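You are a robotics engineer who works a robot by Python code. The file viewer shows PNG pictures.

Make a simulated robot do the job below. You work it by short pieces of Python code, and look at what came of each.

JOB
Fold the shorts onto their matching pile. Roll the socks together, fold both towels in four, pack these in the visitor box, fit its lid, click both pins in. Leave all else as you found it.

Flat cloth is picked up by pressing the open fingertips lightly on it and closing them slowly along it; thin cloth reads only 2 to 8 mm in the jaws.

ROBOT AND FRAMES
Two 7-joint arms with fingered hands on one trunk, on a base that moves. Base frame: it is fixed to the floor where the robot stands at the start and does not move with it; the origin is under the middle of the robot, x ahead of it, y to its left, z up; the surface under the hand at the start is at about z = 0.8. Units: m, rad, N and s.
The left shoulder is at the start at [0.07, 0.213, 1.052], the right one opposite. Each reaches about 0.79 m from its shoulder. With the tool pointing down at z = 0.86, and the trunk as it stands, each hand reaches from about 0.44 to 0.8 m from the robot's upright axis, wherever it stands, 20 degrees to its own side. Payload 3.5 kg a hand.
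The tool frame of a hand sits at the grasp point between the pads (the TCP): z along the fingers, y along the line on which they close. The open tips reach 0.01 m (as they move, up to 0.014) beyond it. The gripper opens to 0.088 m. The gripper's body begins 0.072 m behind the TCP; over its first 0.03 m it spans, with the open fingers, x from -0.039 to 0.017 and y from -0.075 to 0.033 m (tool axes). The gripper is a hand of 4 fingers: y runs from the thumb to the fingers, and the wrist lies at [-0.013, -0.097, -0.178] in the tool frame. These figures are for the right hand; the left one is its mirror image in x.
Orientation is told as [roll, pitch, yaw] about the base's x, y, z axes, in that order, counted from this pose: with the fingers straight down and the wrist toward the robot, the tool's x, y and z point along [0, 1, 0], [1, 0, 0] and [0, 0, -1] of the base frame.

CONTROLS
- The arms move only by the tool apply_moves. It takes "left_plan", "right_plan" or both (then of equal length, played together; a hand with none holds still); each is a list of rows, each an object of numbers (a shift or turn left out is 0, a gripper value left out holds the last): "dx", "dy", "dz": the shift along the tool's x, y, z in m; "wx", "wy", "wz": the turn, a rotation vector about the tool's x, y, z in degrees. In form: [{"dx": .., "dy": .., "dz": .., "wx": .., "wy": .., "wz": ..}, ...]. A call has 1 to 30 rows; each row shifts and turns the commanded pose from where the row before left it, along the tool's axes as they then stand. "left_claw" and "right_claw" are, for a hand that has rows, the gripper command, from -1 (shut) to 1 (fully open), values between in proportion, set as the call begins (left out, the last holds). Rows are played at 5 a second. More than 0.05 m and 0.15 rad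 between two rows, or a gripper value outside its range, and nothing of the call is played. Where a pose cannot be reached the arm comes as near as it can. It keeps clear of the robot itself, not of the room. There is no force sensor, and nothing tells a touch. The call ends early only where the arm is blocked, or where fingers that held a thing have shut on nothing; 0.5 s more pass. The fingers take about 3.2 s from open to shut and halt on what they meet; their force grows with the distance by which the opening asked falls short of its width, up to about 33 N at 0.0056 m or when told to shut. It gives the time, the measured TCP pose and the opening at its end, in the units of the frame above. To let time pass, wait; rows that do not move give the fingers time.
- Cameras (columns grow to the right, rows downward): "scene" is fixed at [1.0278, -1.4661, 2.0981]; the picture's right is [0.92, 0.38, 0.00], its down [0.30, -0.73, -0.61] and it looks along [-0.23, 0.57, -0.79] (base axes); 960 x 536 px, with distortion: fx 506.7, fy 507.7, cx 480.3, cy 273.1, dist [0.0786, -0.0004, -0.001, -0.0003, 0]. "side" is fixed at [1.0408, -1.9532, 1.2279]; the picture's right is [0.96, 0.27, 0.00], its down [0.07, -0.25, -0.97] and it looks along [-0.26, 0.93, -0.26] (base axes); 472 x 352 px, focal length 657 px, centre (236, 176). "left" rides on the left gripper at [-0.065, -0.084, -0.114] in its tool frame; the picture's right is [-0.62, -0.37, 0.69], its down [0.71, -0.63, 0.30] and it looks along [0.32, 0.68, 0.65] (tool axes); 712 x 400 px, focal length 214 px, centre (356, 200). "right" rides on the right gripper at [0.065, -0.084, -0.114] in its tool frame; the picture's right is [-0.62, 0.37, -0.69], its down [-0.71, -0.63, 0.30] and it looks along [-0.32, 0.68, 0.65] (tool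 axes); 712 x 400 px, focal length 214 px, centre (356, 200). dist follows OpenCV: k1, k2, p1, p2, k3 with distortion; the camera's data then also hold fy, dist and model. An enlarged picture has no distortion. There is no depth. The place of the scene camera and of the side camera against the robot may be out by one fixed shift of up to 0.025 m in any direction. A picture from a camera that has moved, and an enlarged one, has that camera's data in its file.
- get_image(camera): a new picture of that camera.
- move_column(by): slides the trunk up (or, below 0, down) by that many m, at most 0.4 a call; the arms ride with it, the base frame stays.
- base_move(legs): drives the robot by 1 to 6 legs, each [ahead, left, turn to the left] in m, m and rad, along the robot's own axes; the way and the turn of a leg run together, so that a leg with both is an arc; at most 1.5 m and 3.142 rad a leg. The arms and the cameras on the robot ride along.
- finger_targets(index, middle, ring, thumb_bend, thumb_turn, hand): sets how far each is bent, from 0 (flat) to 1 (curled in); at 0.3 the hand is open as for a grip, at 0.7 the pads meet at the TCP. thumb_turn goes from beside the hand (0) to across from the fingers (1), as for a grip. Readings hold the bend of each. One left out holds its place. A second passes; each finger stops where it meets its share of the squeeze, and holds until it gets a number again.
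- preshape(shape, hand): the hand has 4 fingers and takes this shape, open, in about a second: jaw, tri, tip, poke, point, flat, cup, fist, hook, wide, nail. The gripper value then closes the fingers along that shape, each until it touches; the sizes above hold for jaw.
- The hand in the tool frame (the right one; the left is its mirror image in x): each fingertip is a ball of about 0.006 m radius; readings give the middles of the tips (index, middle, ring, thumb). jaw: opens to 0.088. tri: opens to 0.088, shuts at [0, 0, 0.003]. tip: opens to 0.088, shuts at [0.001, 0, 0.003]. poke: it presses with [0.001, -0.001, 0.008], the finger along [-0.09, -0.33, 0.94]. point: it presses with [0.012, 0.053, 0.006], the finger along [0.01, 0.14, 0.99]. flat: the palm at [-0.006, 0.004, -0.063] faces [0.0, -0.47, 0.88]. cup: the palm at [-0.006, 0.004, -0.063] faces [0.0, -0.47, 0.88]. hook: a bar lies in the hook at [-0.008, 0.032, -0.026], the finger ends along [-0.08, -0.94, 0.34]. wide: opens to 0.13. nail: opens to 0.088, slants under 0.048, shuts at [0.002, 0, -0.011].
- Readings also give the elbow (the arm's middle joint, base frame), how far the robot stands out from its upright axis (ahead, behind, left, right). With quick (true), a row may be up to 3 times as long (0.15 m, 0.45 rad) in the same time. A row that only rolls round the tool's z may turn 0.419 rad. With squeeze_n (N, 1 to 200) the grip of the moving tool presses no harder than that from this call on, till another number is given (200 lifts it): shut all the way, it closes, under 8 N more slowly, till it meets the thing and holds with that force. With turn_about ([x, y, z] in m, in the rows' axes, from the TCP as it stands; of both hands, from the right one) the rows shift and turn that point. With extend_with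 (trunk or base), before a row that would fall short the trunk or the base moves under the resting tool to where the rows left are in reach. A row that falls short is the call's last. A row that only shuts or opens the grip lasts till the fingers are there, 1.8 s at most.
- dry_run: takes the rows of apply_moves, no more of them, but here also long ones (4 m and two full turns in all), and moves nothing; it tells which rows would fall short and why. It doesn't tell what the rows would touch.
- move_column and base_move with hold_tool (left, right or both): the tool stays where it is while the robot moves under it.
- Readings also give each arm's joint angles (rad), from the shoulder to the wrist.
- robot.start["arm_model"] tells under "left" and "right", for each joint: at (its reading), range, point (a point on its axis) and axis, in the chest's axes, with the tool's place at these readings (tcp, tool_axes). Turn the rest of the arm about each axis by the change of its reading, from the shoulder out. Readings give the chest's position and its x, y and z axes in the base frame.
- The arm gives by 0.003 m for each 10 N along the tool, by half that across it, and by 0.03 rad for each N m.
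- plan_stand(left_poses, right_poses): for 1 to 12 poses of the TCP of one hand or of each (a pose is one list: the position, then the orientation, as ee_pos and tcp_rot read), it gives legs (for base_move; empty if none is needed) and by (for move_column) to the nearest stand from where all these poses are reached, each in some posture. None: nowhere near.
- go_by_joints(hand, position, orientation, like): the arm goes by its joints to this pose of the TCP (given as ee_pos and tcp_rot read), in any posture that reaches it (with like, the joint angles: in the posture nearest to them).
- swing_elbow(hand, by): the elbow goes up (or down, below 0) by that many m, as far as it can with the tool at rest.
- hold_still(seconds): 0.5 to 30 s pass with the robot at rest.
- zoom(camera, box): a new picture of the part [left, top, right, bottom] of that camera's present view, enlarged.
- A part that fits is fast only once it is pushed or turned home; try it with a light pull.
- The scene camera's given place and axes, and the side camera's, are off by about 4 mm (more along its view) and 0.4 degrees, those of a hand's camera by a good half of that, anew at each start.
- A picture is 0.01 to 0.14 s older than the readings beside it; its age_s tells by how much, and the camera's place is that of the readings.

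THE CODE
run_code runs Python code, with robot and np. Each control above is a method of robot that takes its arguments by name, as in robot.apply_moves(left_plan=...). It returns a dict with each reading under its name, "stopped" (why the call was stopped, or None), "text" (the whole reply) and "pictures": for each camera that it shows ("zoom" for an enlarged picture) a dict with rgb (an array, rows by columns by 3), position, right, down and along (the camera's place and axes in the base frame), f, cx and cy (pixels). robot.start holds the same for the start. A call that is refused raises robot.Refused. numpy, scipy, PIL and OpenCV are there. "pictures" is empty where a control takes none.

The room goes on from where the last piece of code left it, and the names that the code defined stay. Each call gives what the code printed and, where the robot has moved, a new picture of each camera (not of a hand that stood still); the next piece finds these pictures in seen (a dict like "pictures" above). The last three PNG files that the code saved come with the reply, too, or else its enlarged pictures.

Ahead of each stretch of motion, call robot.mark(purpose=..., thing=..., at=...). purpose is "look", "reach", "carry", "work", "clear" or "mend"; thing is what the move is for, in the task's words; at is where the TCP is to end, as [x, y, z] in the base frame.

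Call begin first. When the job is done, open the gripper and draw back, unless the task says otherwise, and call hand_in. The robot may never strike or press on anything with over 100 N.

Request:
begin()

```text
The code runs in /workdir/runs/start0.
t: 0.0
left_ee_pos: [0.5061, 0.1093, 0.9825]
left_tcp_rot: [-0.002, -0.002, 0.003]
left_grip_width: 0.0876
left_shape: jaw
left_bend: [0.3, 0.3, 0.3, 0.3, 0.97]
left_fingertips: [[-0.0056, 0.0484, 0.002], [0.009, 0.0506, 0.0027], [0.0238, 0.05, 0.0012], [0.0004, -0.0505, 0.0011]]
left_joint angles: [2.566, 0.38, 0.901, 1.962, 0.962, -0.106, -0.061]
left_elbow: [0.239, 0.301, 1.2789]
right_ee_pos: [0.3536, -0.566, 0.8922]
right_tcp_rot: [0.003, 0.005, -0.007]
right_grip_width: 0.0876
right_shape: jaw
right_bend: [0.3, 0.3, 0.3, 0.3, 0.97]
right_fingertips: [[0.0041, 0.0489, 0.0018], [-0.0095, 0.05, 0.0039], [-0.0228, 0.0502, 0.0006], [-0.0004, -0.05, 0.0013]]
right_joint angles: [2.541, 0.518, -1.288, 1.723, -1.086, -0.213, -0.675]
right_elbow: [0.2142, -0.383, 1.2481]
trunk travel left (down, up): [-0.615, 0.225]
robot x, y, heading: [-0.003, 0.0028, -0.0]
stands out: [0.57, 0.26, 0.37, 0.63]
chest position: [0.0026, -0.0014, 1.052]
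chest axes: [[1.0, 0.0, -0.0025], [0.0, 1.0, 0.0013], [0.0025, -0.0013, 1.0]]
at 0 s; pictures: scene, right, left, side
```

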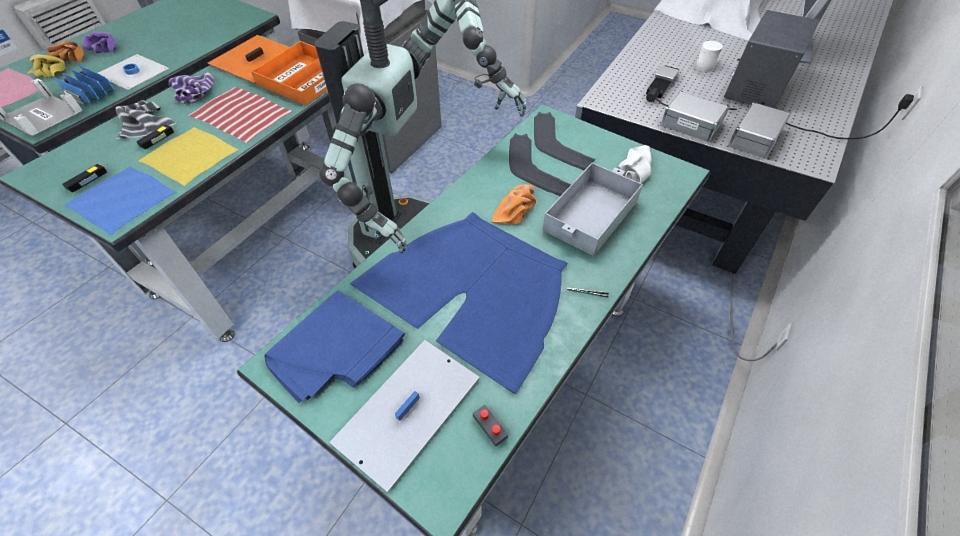

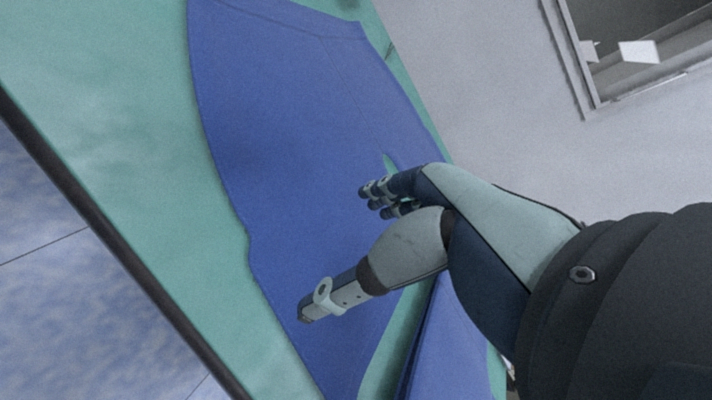

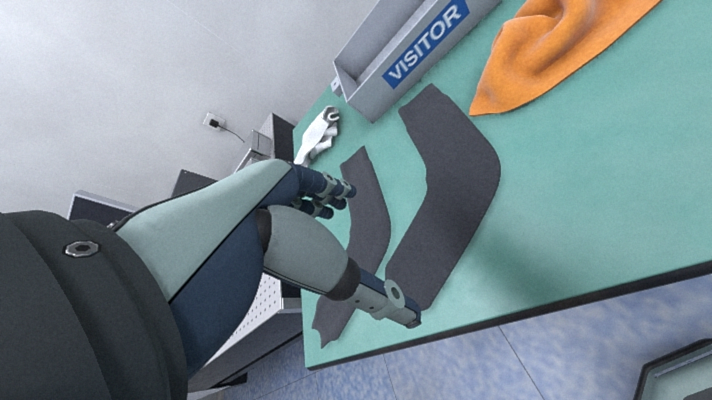

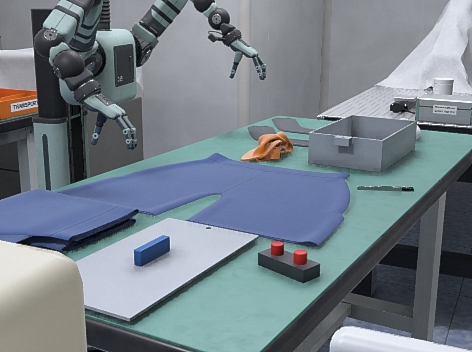

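```python
import numpy as np, cv2
from PIL import Image
print(robot.start.keys())
for k,v in robot.start['pictures'].items():
    print(k,{a:(b if a!='rgb' else b.shape) for a,b in v.items()})
def save(name,rgb): Image.fromarray(rgb).save(name)
z=robot.zoom(camera='scene',box=[470,90,710,290]); p=z['pictures']['zoom']; print({a:(b if a!='rgb' else b.shape) for a,b in p.items()}); save('z1.png',p['rgb'])
z=robot.zoom(camera='scene',box=[240,190,600,430]); p=z['pictures']['zoom']; save('z2.png',p['rgb'])
z=robot.zoom(camera='scene',box=[300,320,540,510]); p=z['pictures']['zoom']; save('z3.png',p['rgb'])
print(robot.start['arm_model'])
```

```text
dict_keys(['stopped', 'text', 't', 'left_ee_pos', 'left_tcp_rot', 'left_grip_width', 'left_shape', 'left_bend', 'left_fingertips', 'left_joint angles', 'left_elbow', 'right_ee_pos', 'right_tcp_rot', 'right_grip_width', 'right_shape', 'right_bend', 'right_fingertips', 'right_joint angles', 'right_elbow', 'trunk travel left (down, up)', 'robot x, y, heading', 'stands out', 'chest position', 'chest axes', 'pictures', 'arm_model'])
scene {'position': array([ 1.0278, -1.4661,  2.0981]), 'right': array([0.9248, 0.3806, 0.    ]), 'down': array([ 0.3002, -0.7295, -0.6146]), 'along': array([-0.2339,  0.5684, -0.7888]), 'f': 506.7, 'cx': 480.3, 'cy': 273.1, 'fy': 507.7, 'dist': array([ 0.0786, -0.0004, -0.001 , -0.0003,  0.    ]), 'model': 'radial', 'age_s': 0.024, 'rgb': (536, 960, 3)}
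right {'position': array([ 0.2697, -0.5022,  1.0066]), 'right': array([ 0.3681, -0.6245,  0.6889]), 'down': array([-0.6363, -0.7095, -0.3032]), 'along': array([ 0.678 , -0.3266, -0.6584]), 'f': 213.8, 'cx': 356.0, 'cy': 200.0, 'age_s': 0.049, 'rgb': (400, 712, 3)}
left {'position': array([0.4225, 0.0442, 1.0964]), 'right': array([-0.3646, -0.6235, -0.6916]), 'down': array([-0.6335,  0.7105, -0.3064]), 'along': array([ 0.6824,  0.3264, -0.6541]), 'f': 213.8, 'cx': 356.0, 'cy': 200.0, 'age_s': 0.052, 'rgb': (400, 712, 3)}
side {'position': array([ 1.0408, -1.9532,  1.2279]), 'right': array([0.9628, 0.2701, 0.    ]), 'down': array([ 0.0707, -0.2521, -0.9651]), 'along': array([-0.2607,  0.9293, -0.2618]), 'f': 656.8, 'cx': 236.0, 'cy': 176.0, 'age_s': 0.045, 'rgb': (352, 472, 3)}
{'position': array([ 1.0278, -1.4661,  2.0981]), 'right': array([0.9248, 0.3806, 0.    ]), 'down': array([ 0.3002, -0.7295, -0.6146]), 'along': array([-0.2339,  0.5684, -0.7888]), 'f': 1378.5, 'cx': 186.1, 'cy': 491.5, 'age_s': 0.024, 'rgb': (538, 960, 3)}
{'left': {'at': [2.56546, 0.38048, 0.90094, 1.96105, 0.96168, -0.10612, -0.06196], 'range': [[-1.15192, 2.96706], [-0.40143, 2.56563], [-2.56563, 2.56563], [0.03491, 2.51327], [-1.46608, 1.46608], [-2.00713, 2.00713], [-3.00197, 3.00197]], 'point': [[0.0673, 0.1468, 0.0001], [0.0673, 0.2143, 0.0], [0.112, 0.2472, 0.069], [0.2357, 0.3031, 0.2274], [0.3534, 0.1245, 0.1628], [0.4031, 0.1249, 0.1103], [0.4365, 0.1248, 0.0665]], 'axis': [[0.0, -1.0, 0.0013], [-0.8399, 0.0007, 0.5427], [-0.5039, -0.3724, -0.7794], [0.5333, 0.5757, -0.6198], [0.7245, 0.0675, 0.686], [0.0531, -0.9977, 0.0421], [-0.6067, 0.0012, 0.7949]], 'slides': [False, False, False, False, False, False, False], 'tcp': [0.5011, 0.1119, -0.0669], 'tool_axes': [[-0.004, 1.0, -0.0046], [1.0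, 0.004, 0.0061], [0.0061, -0.0045, -1.0]]}, 'right': {'at': [2.5419, 0.51819, -1.28823, 1.72247, -1.08472, -0.21328, -0.67474], 'range': [[-1.15192, 2.96706], [-0.40143, 2.56563], [-2.56563, 2.56563], [0.03491, 2.51327], [-1.46608, 1.46608], [-2.00713, 2.00713], [-3.00197, 3.00197]], 'point': [[0.0673, -0.144, 0.0005], [0.0673, -0.2115, 0.0006], [0.1106, -0.2553, 0.0643], [0.2104, -0.3815, 0.1969], [0.1998, -0.5657, 0.0707], [0.2518, -0.5756, 0.0215], [0.2849, -0.5758, -0.0225]], 'axis': [[0.0, -1.0, 0.0013], [0.8269, -0.0007, -0.5624], [0.4886, -0.4943, 0.719], [0.8718, 0.2417, -0.4262], [-0.4774, 0.6148, -0.6278], [-0.5047, -0.7767, -0.3769], [0.602, -0.0037, -0.7985]], 'slides': [False, False, False, False, False, False, False], 'tcp': [0.3488, -0.5635, -0.1563], 'tool_axes': [[0.0075, 1.0, 0.001], [1.0, -0.0075, 0.0002], [0.0002, 0.001, -1.0]]}}
at 0 s; pictures: z1.png, z2.png, z3.png
```

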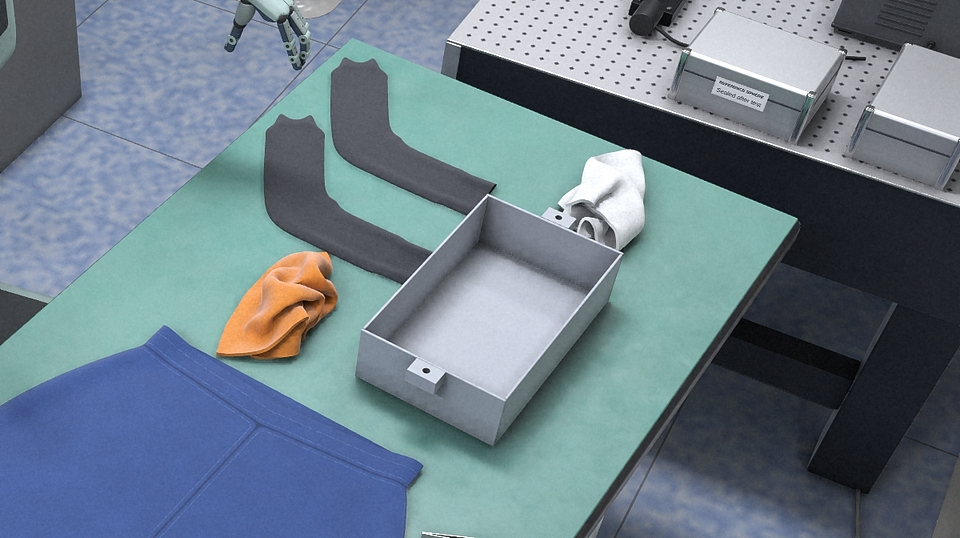

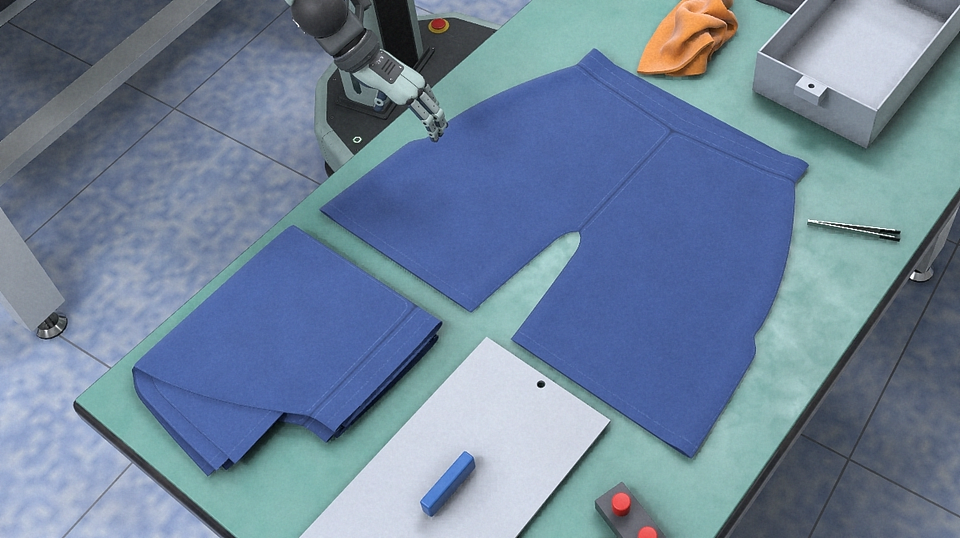

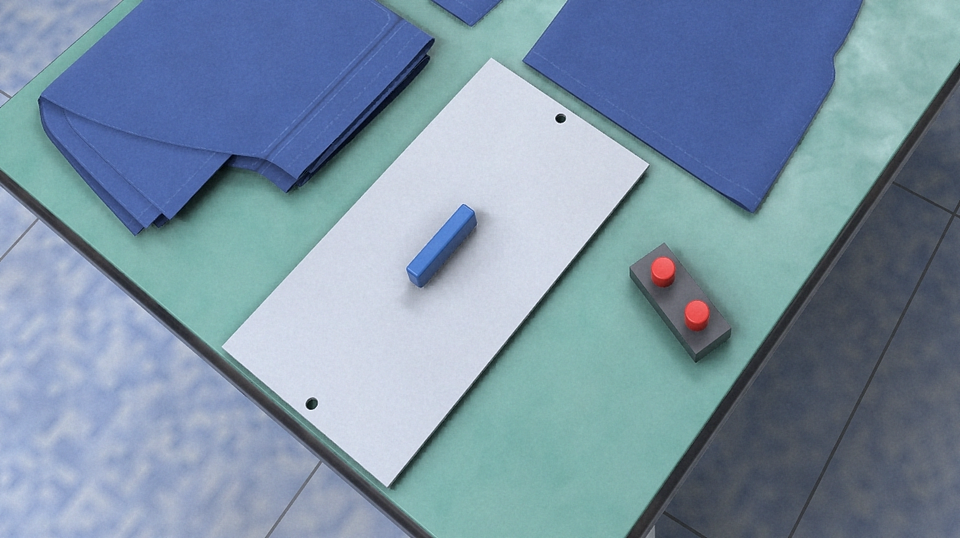

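```python
from scipy.spatial.transform import Rotation as Rot
def proj(c,P):
    P=np.asarray(P,float); d=P-c['position']
    X=d@c['right']; Y=d@c['down']; Z=d@c['along']
    x=X/Z;y=Y/Z
    if 'dist' in c and c['dist'] is not None:
        k1,k2,p1,p2,k3=c['dist']; r2=x*x+y*y
        g=1+k1*r2+k2*r2**2+k3*r2**3
        x,y=x*g+2*p1*x*y+p2*(r2+2*x*x), y*g+p1*(r2+2*y*y)+2*p2*x*y
    return np.stack([c['cx']+c['f']*x,c['cy']+c.get('fy',c['f'])*y],-1),Z
def ray(c,uv):
    uv=np.asarray(uv,float)
    x=(uv[0]-c['cx'])/c['f']; y=(uv[1]-c['cy'])/c.get('fy',c['f'])
    if 'dist' in c and c['dist'] is not None:
        K=np.array([[c['f'],0,c['cx']],[0,c.get('fy',c['f']),c['cy']],[0,0,1]])
        x,y=cv2.undistortPoints(uv.reshape(1,1,2),K,np.array(c['dist']))[0,0]
    d=x*c['right']+y*c['down']+c['along']; return d/np.linalg.norm(d)
def onz(c,uv,z):
    d=ray(c,uv); return c['position']+d*(z-c['position'][2])/d[2]
def tri(obs):
    A=np.zeros((3,3));b=np.zeros(3)
    for c,uv in obs:
        d=ray(c,uv);M=np.eye(3)-np.outer(d,d);A+=M;b+=M@c['position']
    P=np.linalg.solve(A,b)
    res=[np.linalg.norm(np.cross(P-c['position'],ray(c,uv))) for c,uv in obs]
    return P,res
def topview(c,x0,x1,y0,y1,z=0.8,res=0.001,grid=0.05,name=None):
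    # image: up=+x , left=+y
    H=int(round((x1-x0)/res));W=int(round((y1-y0)/res))
    xs=x1-(np.arange(H)+.5)*res; ys=y1-(np.arange(W)+.5)*res
    XX,YY=np.meshgrid(xs,ys,indexing='ij')
    uv,Z=proj(c,np.stack([XX,YY,np.full_like(XX,z)],-1))
    uv[Z<=0]=-100
    im=cv2.remap(c['rgb'],(uv[...,0]-0.5).astype(np.float32),(uv[...,1]-0.5).astype(np.float32),cv2.INTER_CUBIC)
    im=np.ascontiguousarray(im)
    if grid:
        ov=im.copy()
        for x in np.arange(np.ceil(x0/grid-1e-6)*grid,x1+1e-6,grid):
            r=int(round((x1-x)/res)); cv2.line(ov,(0,r),(W,r),(255,255,0),1)
        for y in np.arange(np.ceil(y0/grid-1e-6)*grid,y1+1e-6,grid):
            q=int(round((y1-y)/res)); cv2.line(ov,(q,0),(q,H),(255,255,0),1)
        im=cv2.addWeighted(im,0.72,ov,0.28,0)
        for x in np.arange(np.ceil(x0/grid-1e-6)*grid,x1+1e-6,grid):
            r=int(round((x1-x)/res)); cv2.putText(im,'%.2f'%x,(1,r-2),cv2.FONT_HERSHEY_SIMPLEX,0.38,(255,255,255),1,cv2.LINE_AA)
        for y in np.arange(np.ceil(y0/grid-1e-6)*grid,y1+1e-6,grid):
            q=int(round((y1-y)/res)); cv2.putText(im,'%.2f'%y,(q-16,H-4),cv2.FONT_HERSHEY_SIMPLEX,0.35,(255,255,255),1,cv2.LINE_AA)
    if name: save(name,im)
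    return im
def zoomc(cam,box):
    return robot.zoom(camera=cam,box=[int(b) for b in box])['pictures']['zoom']
def zoomtop(x0,x1,y0,y1,z=0.8,res=0.001,grid=0.05,name='top.png'):
    c=robot.start['pictures']['scene']
    uv,_=proj(c,[[x,y,z] for x in (x0,x1) for y in (y0,y1)])
    box=[max(0,uv[:,0].min()-4),max(0,uv[:,1].min()-4),min(960,uv[:,0].max()+4),min(536,uv[:,1].max()+4)]
    zc=zoomc('scene',box)
    topview(zc,x0,x1,y0,y1,z,res,grid,name); return zc
S0=robot.start['pictures']
topview(S0['scene'],0.2,1.15,-1.35,0.6,res=0.0015,grid=0.1,name='t0.png')
zoomtop(0.25,1.1,-1.3,-0.1,res=0.001,name='t1.png')
zoomtop(0.25,1.1,-0.35,0.55,res=0.001,name='t2.png');
```

```text
at 0 s; pictures: t0.png, t1.png, t2.png
```

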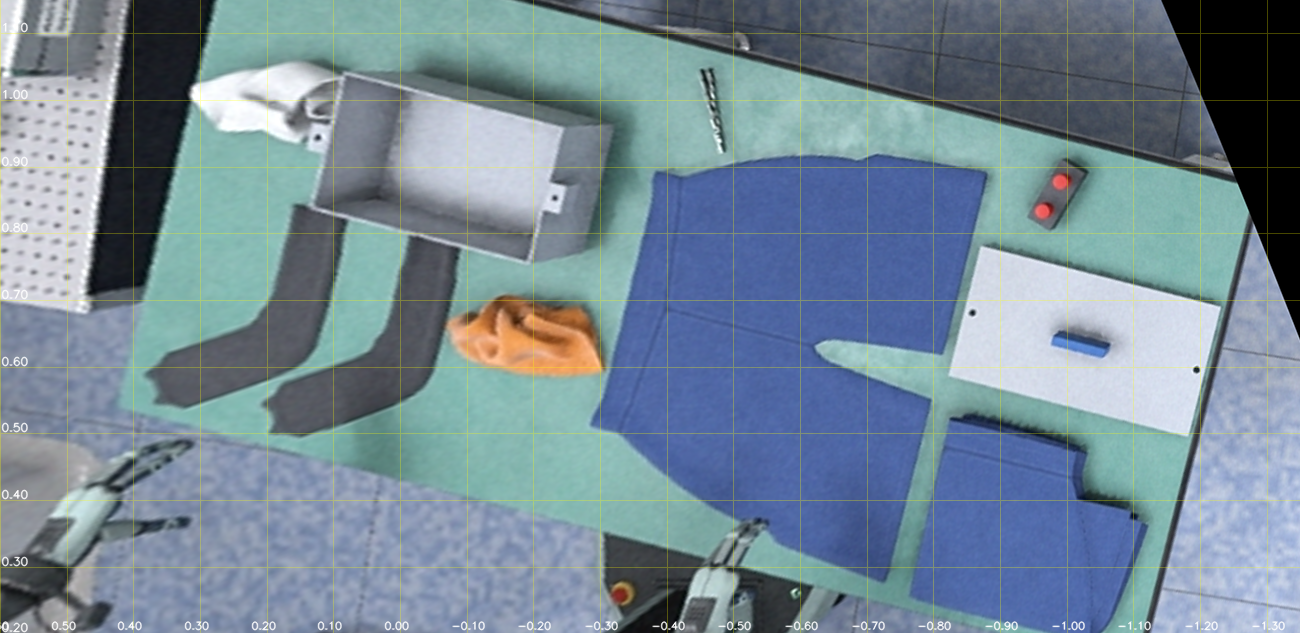

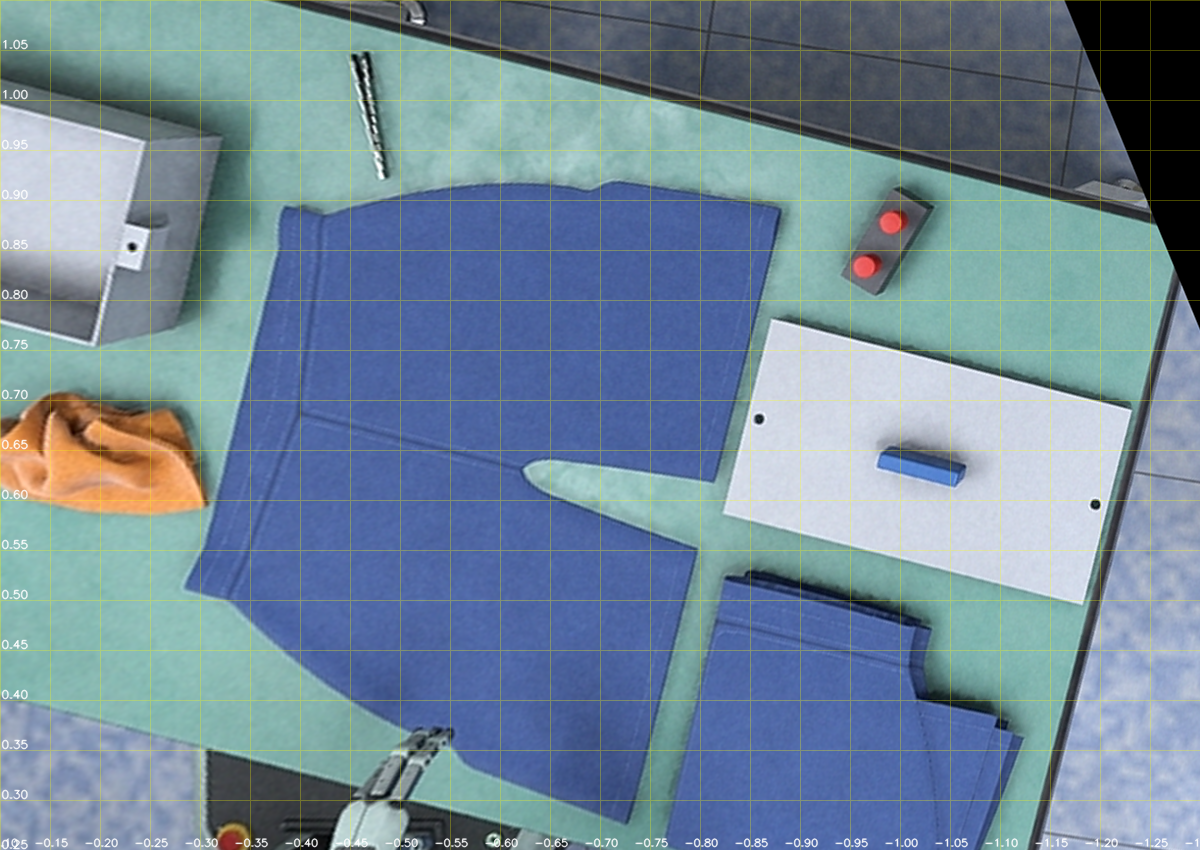

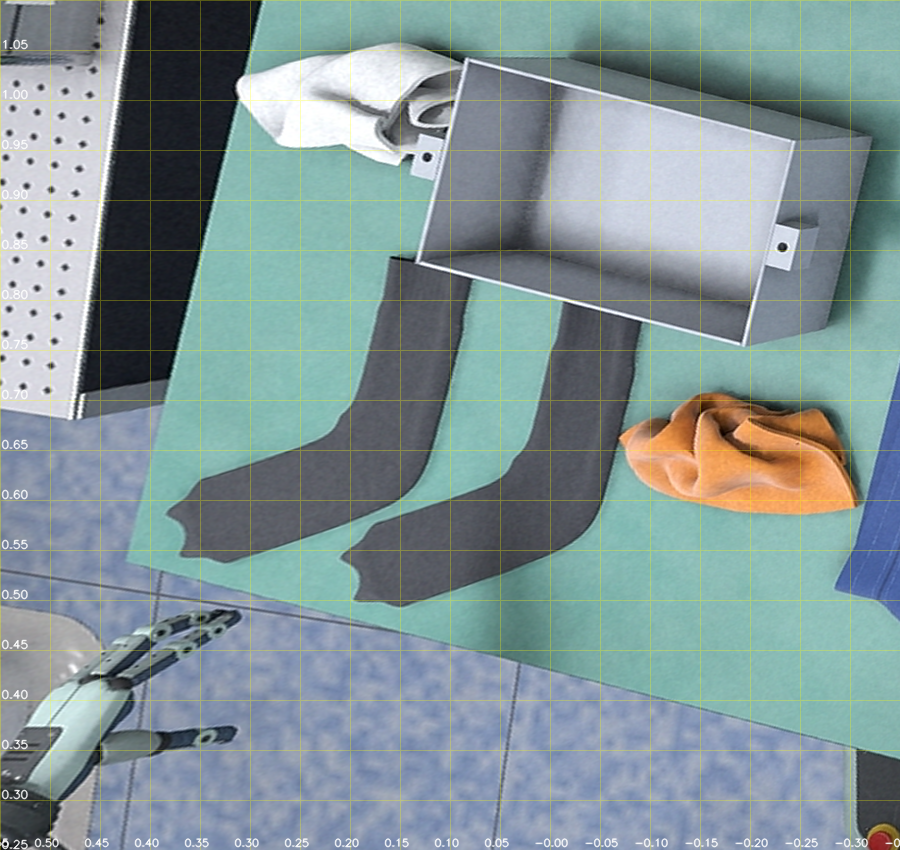

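```python
p1=zoomc('scene',[255,280,415,410]); save('z1.png',p1['rgb'])
p2=zoomc('side',[0,170,160,290]); save('z2.png',p2['rgb'])
p3=zoomc('side',[230,90,440,210]); save('z3.png',p3['rgb'])
```

```text
at 0 s; pictures: z1.png, z2.png, z3.png
```

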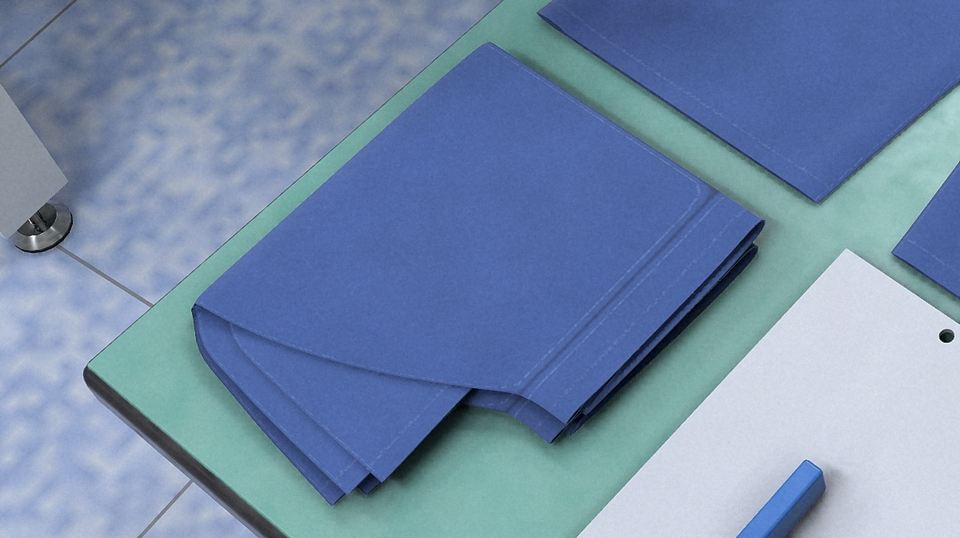

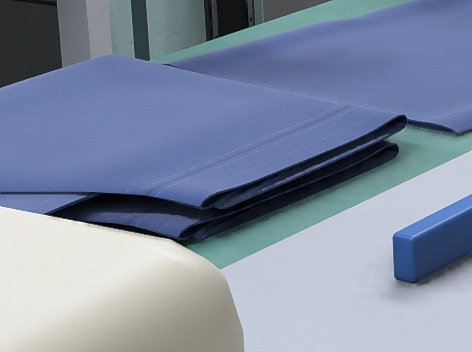

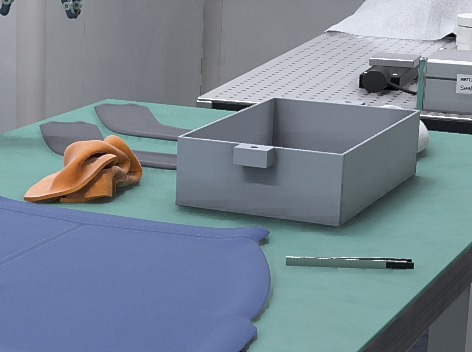

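```python
zs1=zoomc('scene',[500,130,660,270]); save('z1.png',zs1['rgb'])
zs2=zoomc('side',[150,200,330,320]); save('z2.png',cv2.resize(zs2['rgb'],None,fx=2,fy=2,interpolation=cv2.INTER_CUBIC))
save('z3.png',cv2.resize(S0['left']['rgb'],None,fx=2,fy=2,interpolation=cv2.INTER_CUBIC))
```

```text
at 0 s; pictures: z1.png, z2.png, z3.png
```

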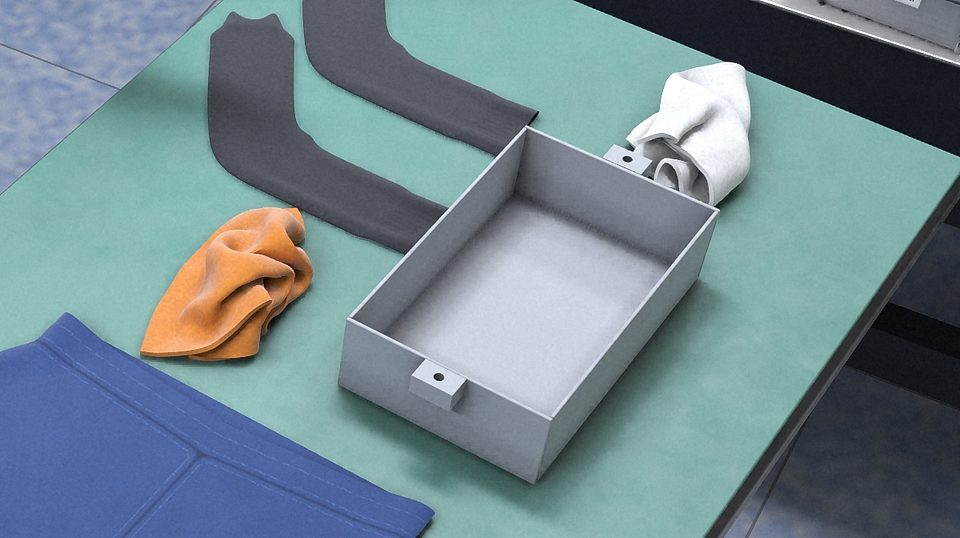

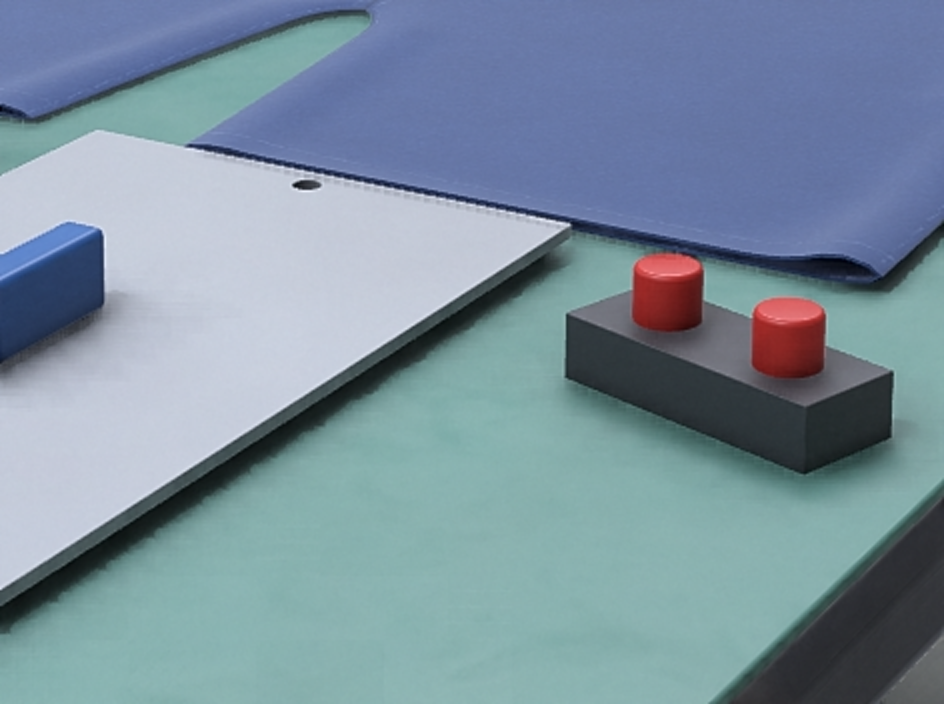

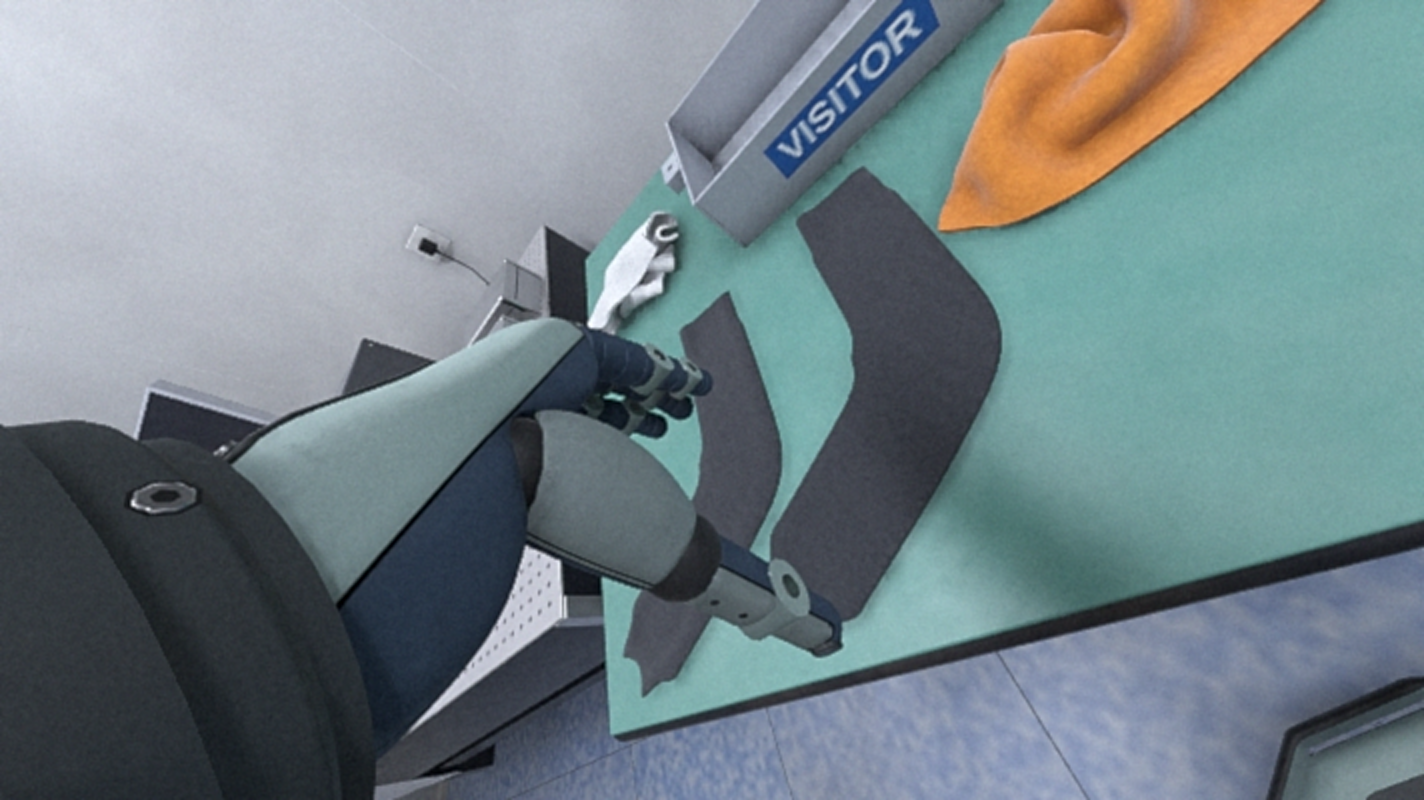

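```python
R0=np.array([[0,1,0],[1,0,0],[0,0,-1]],float).T
def rpy2R(rpy): return Rot.from_euler('xyz',rpy).as_matrix()@R0
def R2rpy(R): return Rot.from_matrix(R@R0.T).as_euler('xyz')
last=robot.start
def pose(h,r=None):
    r=r or last
    return np.array(r[h+'_ee_pos']),rpy2R(r[h+'_tcp_rot'])
def tips(h,r=None):
    r=r or last
    p,R=pose(h,r); return p+np.array(r[h+'_fingertips'])@R.T
def overlay(c,pts,col=(255,0,0),im=None,rad=3):
    im=np.ascontiguousarray(c['rgb'].copy()) if im is None else im
    uv,_=proj(c,np.array(pts))
    for u in uv: cv2.circle(im,(int(round(u[0])),int(round(u[1]))),rad,col,-1)
    return im
ims=[];cal={}
for cam,(w,hh) in (('scene',(80,45)),('side',(60,45))):
    row=[]
    for h in ('left','right'):
        T=tips(h); uv,_=proj(S0[cam],T); m=uv.mean(0)
        c=zoomc(cam,[m[0]-w/2,m[1]-hh/2,m[0]+w/2,m[1]+hh/2]); cal[cam,h]=c
        print(cam,h,proj(c,T)[0].round(1).tolist(),c['f'])
        row.append(overlay(c,T))
    if cam=='scene':
        save('z1.png',row[0]);save('z2.png',row[1])
    else: save('z3.png',np.hstack(row))
```

```text
scene left [[547.8, 317.3], [569.9, 294.9], [584.1, 264.2], [254.1, 233.6]] 6131.9
scene right [[580.1, 275.2], [560.5, 317.3], [535.9, 344.6], [245.1, 177.7]] 6077.6
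side left [[285.3, 186.5], [298.6, 184.4], [305.2, 176.7], [56.6, 175.7]] 5138.0
side right [[326.9, 174.9], [311.4, 191.7], [292.6, 190.5], [22.8, 155.3]] 5138.0
at 0 s; pictures: z1.png, z2.png, z3.png
```

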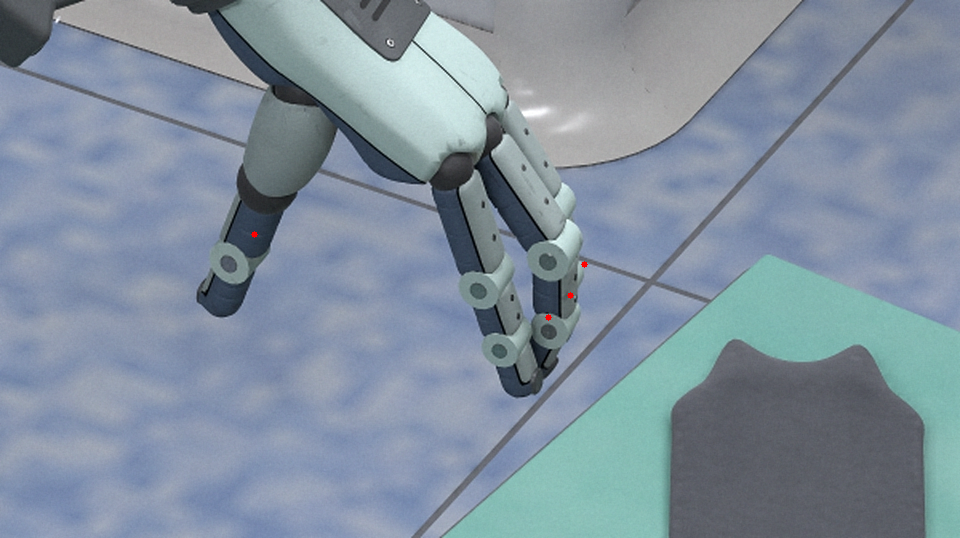

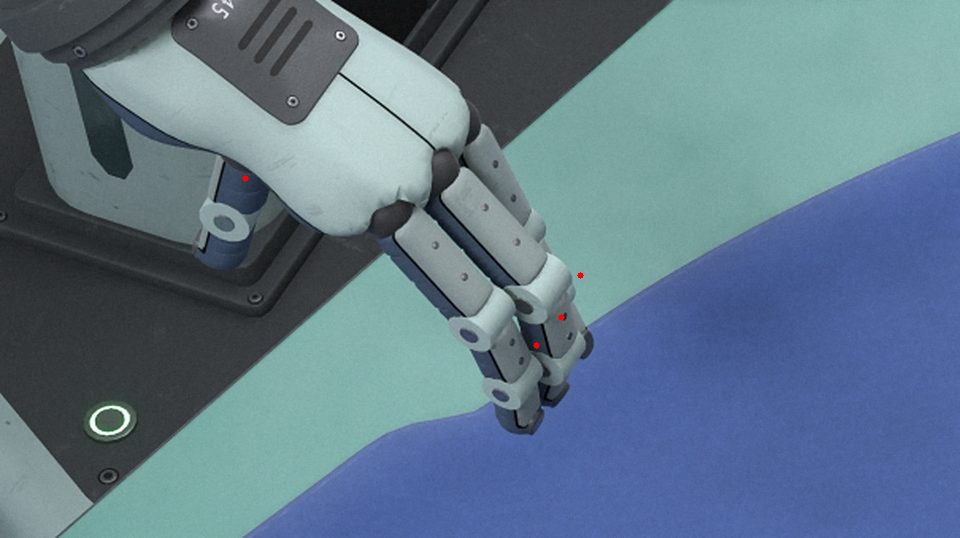

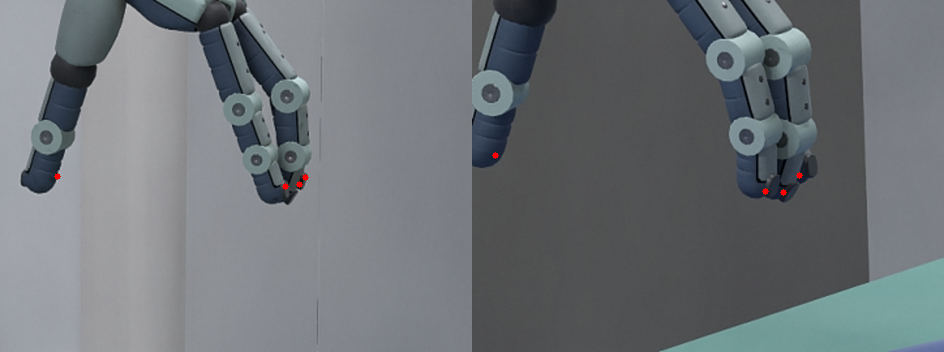

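```python
from scipy.optimize import least_squares
CORR={'scene':np.zeros(6),'side':np.zeros(6),'left':np.zeros(6),'right':np.zeros(6)}
def fix(c,cam,corr=None):
    v=(CORR if corr is None else corr)[cam]; c=dict(c)
    if cam in('scene','side'):
        Rr=Rot.from_rotvec(v[3:]).as_matrix(); c['position']=c['position']+v[:3]
    else:
        B=np.stack([c['right'],c['down'],c['along']],1)
        Rr=Rot.from_rotvec(B@v[3:]).as_matrix(); c['position']=c['position']+B@v[:3]
    for k in('right','down','along'): c[k]=Rr@c[k]
    return c
def strip(c): return {k:v for k,v in c.items() if k!='rgb'}
KNOWN=[] # (cam, camdata, uv, P, sigma_m)
TL=tips('left');TR=tips('right')
KNOWN+=[('scene',cal['scene','left'],(219,298),TL[3],.003),('scene',cal['scene','left'],(518,378),TL[0],.003),
('scene',cal['scene','right'],(219,250),TR[3],.003),('scene',cal['scene','right'],(515,416),TR[2],.003),
('side',cal['side','left'],(39,177),TL[3],.003),('side',cal['side','left'],(271,188),TL[0],.003),
('side',cal['side','right'],(14,150),TR[3],.003),('side',cal['side','right'],(281,182),TR[2],.003)]
zl=zoomc('scene',[300,320,540,510])
L0=S0['left']
TIES={
'boxA':[('scene',zs1,(347,319)),('side',p3,(177,137))],
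'boxB':[('scene',zs1,(551,418)),('side',p3,(343,155))],
'boxC':[('scene',zs1,(719,210)),('side',p3,(419,112)),('left',L0,(333.5,62))],
'boxD':[('scene',zs1,(527,126)),('side',p3,(275,98)),('left',L0,(347,102))],
'boxA0':[('scene',zs1,(338,385)),('side',p3,(176,204))],
'boxB0':[('scene',zs1,(535,484)),('side',p3,(339,225))],
'boxC0':[('scene',zs1,(698,279)),('side',p3,(415,175))],
'cuff':[('scene',zs1,(538,112)),('left',L0,(340,165))],
'tabc':[('scene',cal['scene','left'],(768,254)),('left',L0,(305.5,367.5))],
'otip':[('scene',zs1,(298,208)),('left',L0,(469.5,115))],
'lidc1':[('scene',zl,(492,58)),('side',zs2,(49.5,65))],
'lidc2':[('scene',zl,(649,164)),('side',zs2,(285,113))],
'lidh1':[('scene',zl,(560.5,118.5)),('side',zs2,(153.5,92.5))],
'pin1':[('scene',zl,(663,268)),('side',zs2,(334,132))],
'pin2':[('scene',zl,(697,311)),('side',zs2,(394.5,154.5))],
'blk0':[('scene',zl,(696,362)),('side',zs2,(403,236.5))],
'blk1':[('scene',zl,(696,354)),('side',zs2,(403,203))],
}
del TIES['blk1']
def calib(verbose=True):
    names=list(TIES); cams=['scene','side','left','right']
    X0=[tri([(fix(c,cam),uv) for cam,c,uv in TIES[n]])[0] for n in names]
    def f(x):
        corr={cam:x[6*i:6*i+6] for i,cam in enumerate(cams)}; s=x[24:27]; X=x[27:].reshape(-1,3); r=[]
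        for cam in('scene','side'): r+=list((corr[cam][:3]-s)/0.004)+list(corr[cam][3:]/0.006)
        for cam in('left','right'): r+=list(corr[cam][:3]/0.003)+list(corr[cam][3:]/0.005)
        r+=list(s/0.015)
        for cam,c,uv,P,sg in KNOWN:
            q,Z=proj(fix(c,cam,corr),P); r+=list((q-uv)*Z/c['f']/sg)
        for n,P in zip(names,X):
            for cam,c,uv in TIES[n]:
                q,Z=proj(fix(c,cam,corr),P); r+=list((q-uv)*Z/c['f']/(0.0012 if cam in('scene','side') else 0.003))
        return np.array(r)
    x0=np.concatenate([np.concatenate([CORR[c] for c in cams]),np.zeros(3),np.ravel(X0)])
    o=least_squares(f,x0,x_scale=0.01)
    for i,cam in enumerate(cams): CORR[cam]=o.x[6*i:6*i+6]
    PT={n:P for n,P in zip(names,o.x[27:].reshape(-1,3))}
    if verbose:
        print('cost',o.cost,'max',abs(o.fun).max())
        for c in cams: print(c,CORR[c].round(4))
        for n in names: print(n,PT[n].round(4),np.round(tri([(fix(c,cam),uv) for cam,c,uv in TIES[n]])[1],4))
    return PT
PT=calib()
```

```text
cost 5.153279945792806 max 1.0242628250734815
scene [-0.0016  0.006   0.0018  0.0061  0.0027 -0.0049]
side [-0.0045  0.0005  0.0007  0.0016 -0.006  -0.004 ]
left [-0.0004  0.001   0.0013 -0.0022 -0.     -0.0001]
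right [ 0.  0. -0.  0.  0.  0.]
boxA [ 0.7696 -0.2527  0.8847] [0.0007 0.0007]
boxB [ 0.9631 -0.2998  0.885 ] [0.0002 0.0002]
boxC [1.0427 0.0102 0.8836] [0.0003 0.0005 0.0003]
boxD [0.8515 0.0587 0.884 ] [0.0008 0.0008 0.0002]
boxA0 [ 0.7711 -0.2555  0.8042] [0. 0.]
boxB0 [ 0.9644 -0.3041  0.8054] [0.0002 0.0002]
boxC0 [1.044  0.007  0.8004] [0.0005 0.0005]
cuff [0.8447 0.1797 0.8081] [0. 0.]
tabc [0.5346 0.473  0.7928] [0.0001 0.0001]
otip [ 0.663  -0.0461  0.8049] [0.0008 0.0008]
lidc1 [ 0.5864 -0.8085  0.8112] [0.0001 0.0001]
lidc2 [ 0.7792 -0.858   0.811 ] [0.0001 0.0001]
lidh1 [ 0.6797 -0.8454  0.8116] [0.0001 0.0001]
pin1 [ 0.8355 -0.9628  0.8417] [0.0001 0.0001]
pin2 [ 0.8781 -0.9883  0.8412] [0.0001 0.0001]
blk0 [ 0.8895 -1.0175  0.8018] [0.0002 0.0002]
at 0 s; pictures: 016_zoom.png
```

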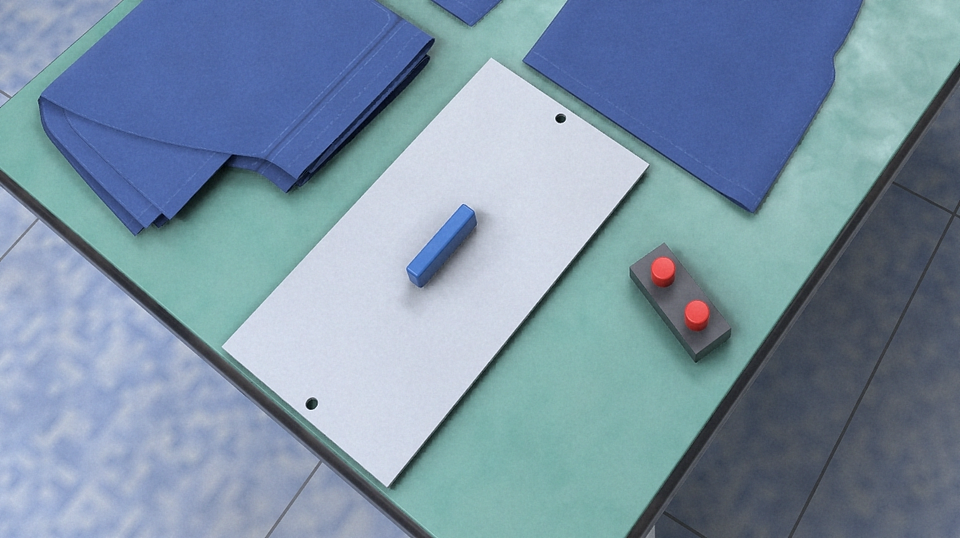

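```python
SC=fix(S0['scene'],'scene')
for uv in [(238,372),(543,105),(710,171),(430,536),(400,231)]: print(onz(SC,uv,0.8).round(4))
a=onz(SC,(238,372),0.8);b=onz(SC,(543,105),0.8);print(np.degrees(np.arctan2(*(b-a)[:2])))
TH=-np.arctan2(*(b-a)[:2])
RT=Rot.from_euler('z',TH).as_matrix()
def T2B(p): return np.asarray(p,float)@RT.T
def B2T(p): return np.asarray(p,float)@RT
def tcam(c):
    c=dict(c)
    for k in('position','right','down','along'): c[k]=B2T(c[k])
    return c
def pic(cam,c=None):
    if c is None: c=robot.get_image(camera=cam)['pictures'][cam]
    return tcam(fix(c,cam))
def zoomT(cam,box): return tcam(fix(zoomc(cam,box),cam))
def zoomat(cam,pts,m=4):
    c=tcam(fix(S0[cam],cam)); H,W=c['rgb'].shape[:2]
    uv,_=proj(c,np.array(pts))
    box=[max(0,uv[:,0].min()-m),max(0,uv[:,1].min()-m),min(W,uv[:,0].max()+m),min(H,uv[:,1].max()+m)]
    return zoomT(cam,box)
def ztop(x0,x1,y0,y1,z=0.8,res=0.001,grid=0.05,name='top.png'):
    zc=zoomat('scene',[[x,y,zz] for x in (x0,x1) for y in (y0,y1) for zz in (z,z+0.03)])
    topview(zc,x0,x1,y0,y1,z,res,grid,name); return zc
print(B2T(a),B2T(b),{k:B2T(v).round(3).tolist() for k,v in PT.items()})
ztop(0.35,1.2,-1.1,0.0,res=0.001,name='t1.png')
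ztop(0.35,1.2,-0.2,0.7,res=0.001,name='t2.png')
ztop(0.38,0.8,-1.08,-0.6,z=0.82,res=0.0005,name='t3.png');
```

```text
[ 0.1465 -1.0872  0.8   ]
[0.5426 0.4592 0.8   ]
[1.2636 0.2766 0.8   ]
[ 0.821  -1.2609  0.8   ]
[ 0.31   -0.4408  0.8   ]
14.368013079930478
[ 0.41169766 -1.01687709  0.8       ] [0.41169766 0.57949457 0.8       ] {'boxA': [0.808, -0.054, 0.885], 'boxB': [1.007, -0.051, 0.885], 'boxC': [1.007, 0.269, 0.884], 'boxD': [0.81, 0.268, 0.884], 'boxA0': [0.81, -0.056, 0.804], 'boxB0': [1.01, -0.055, 0.805], 'boxC0': [1.01, 0.266, 0.8], 'cuff': [0.774, 0.384, 0.808], 'tabc': [0.4, 0.591, 0.793], 'otip': [0.654, 0.12, 0.805], 'lidc1': [0.769, -0.638, 0.811], 'lidc2': [0.968, -0.638, 0.811], 'lidh1': [0.868, -0.65, 0.812], 'pin1': [1.048, -0.725, 0.842], 'pin2': [1.096, -0.739, 0.841], 'blk0': [1.114, -0.765, 0.802]}
at 0 s; pictures: t1.png, t2.png, t3.png
```

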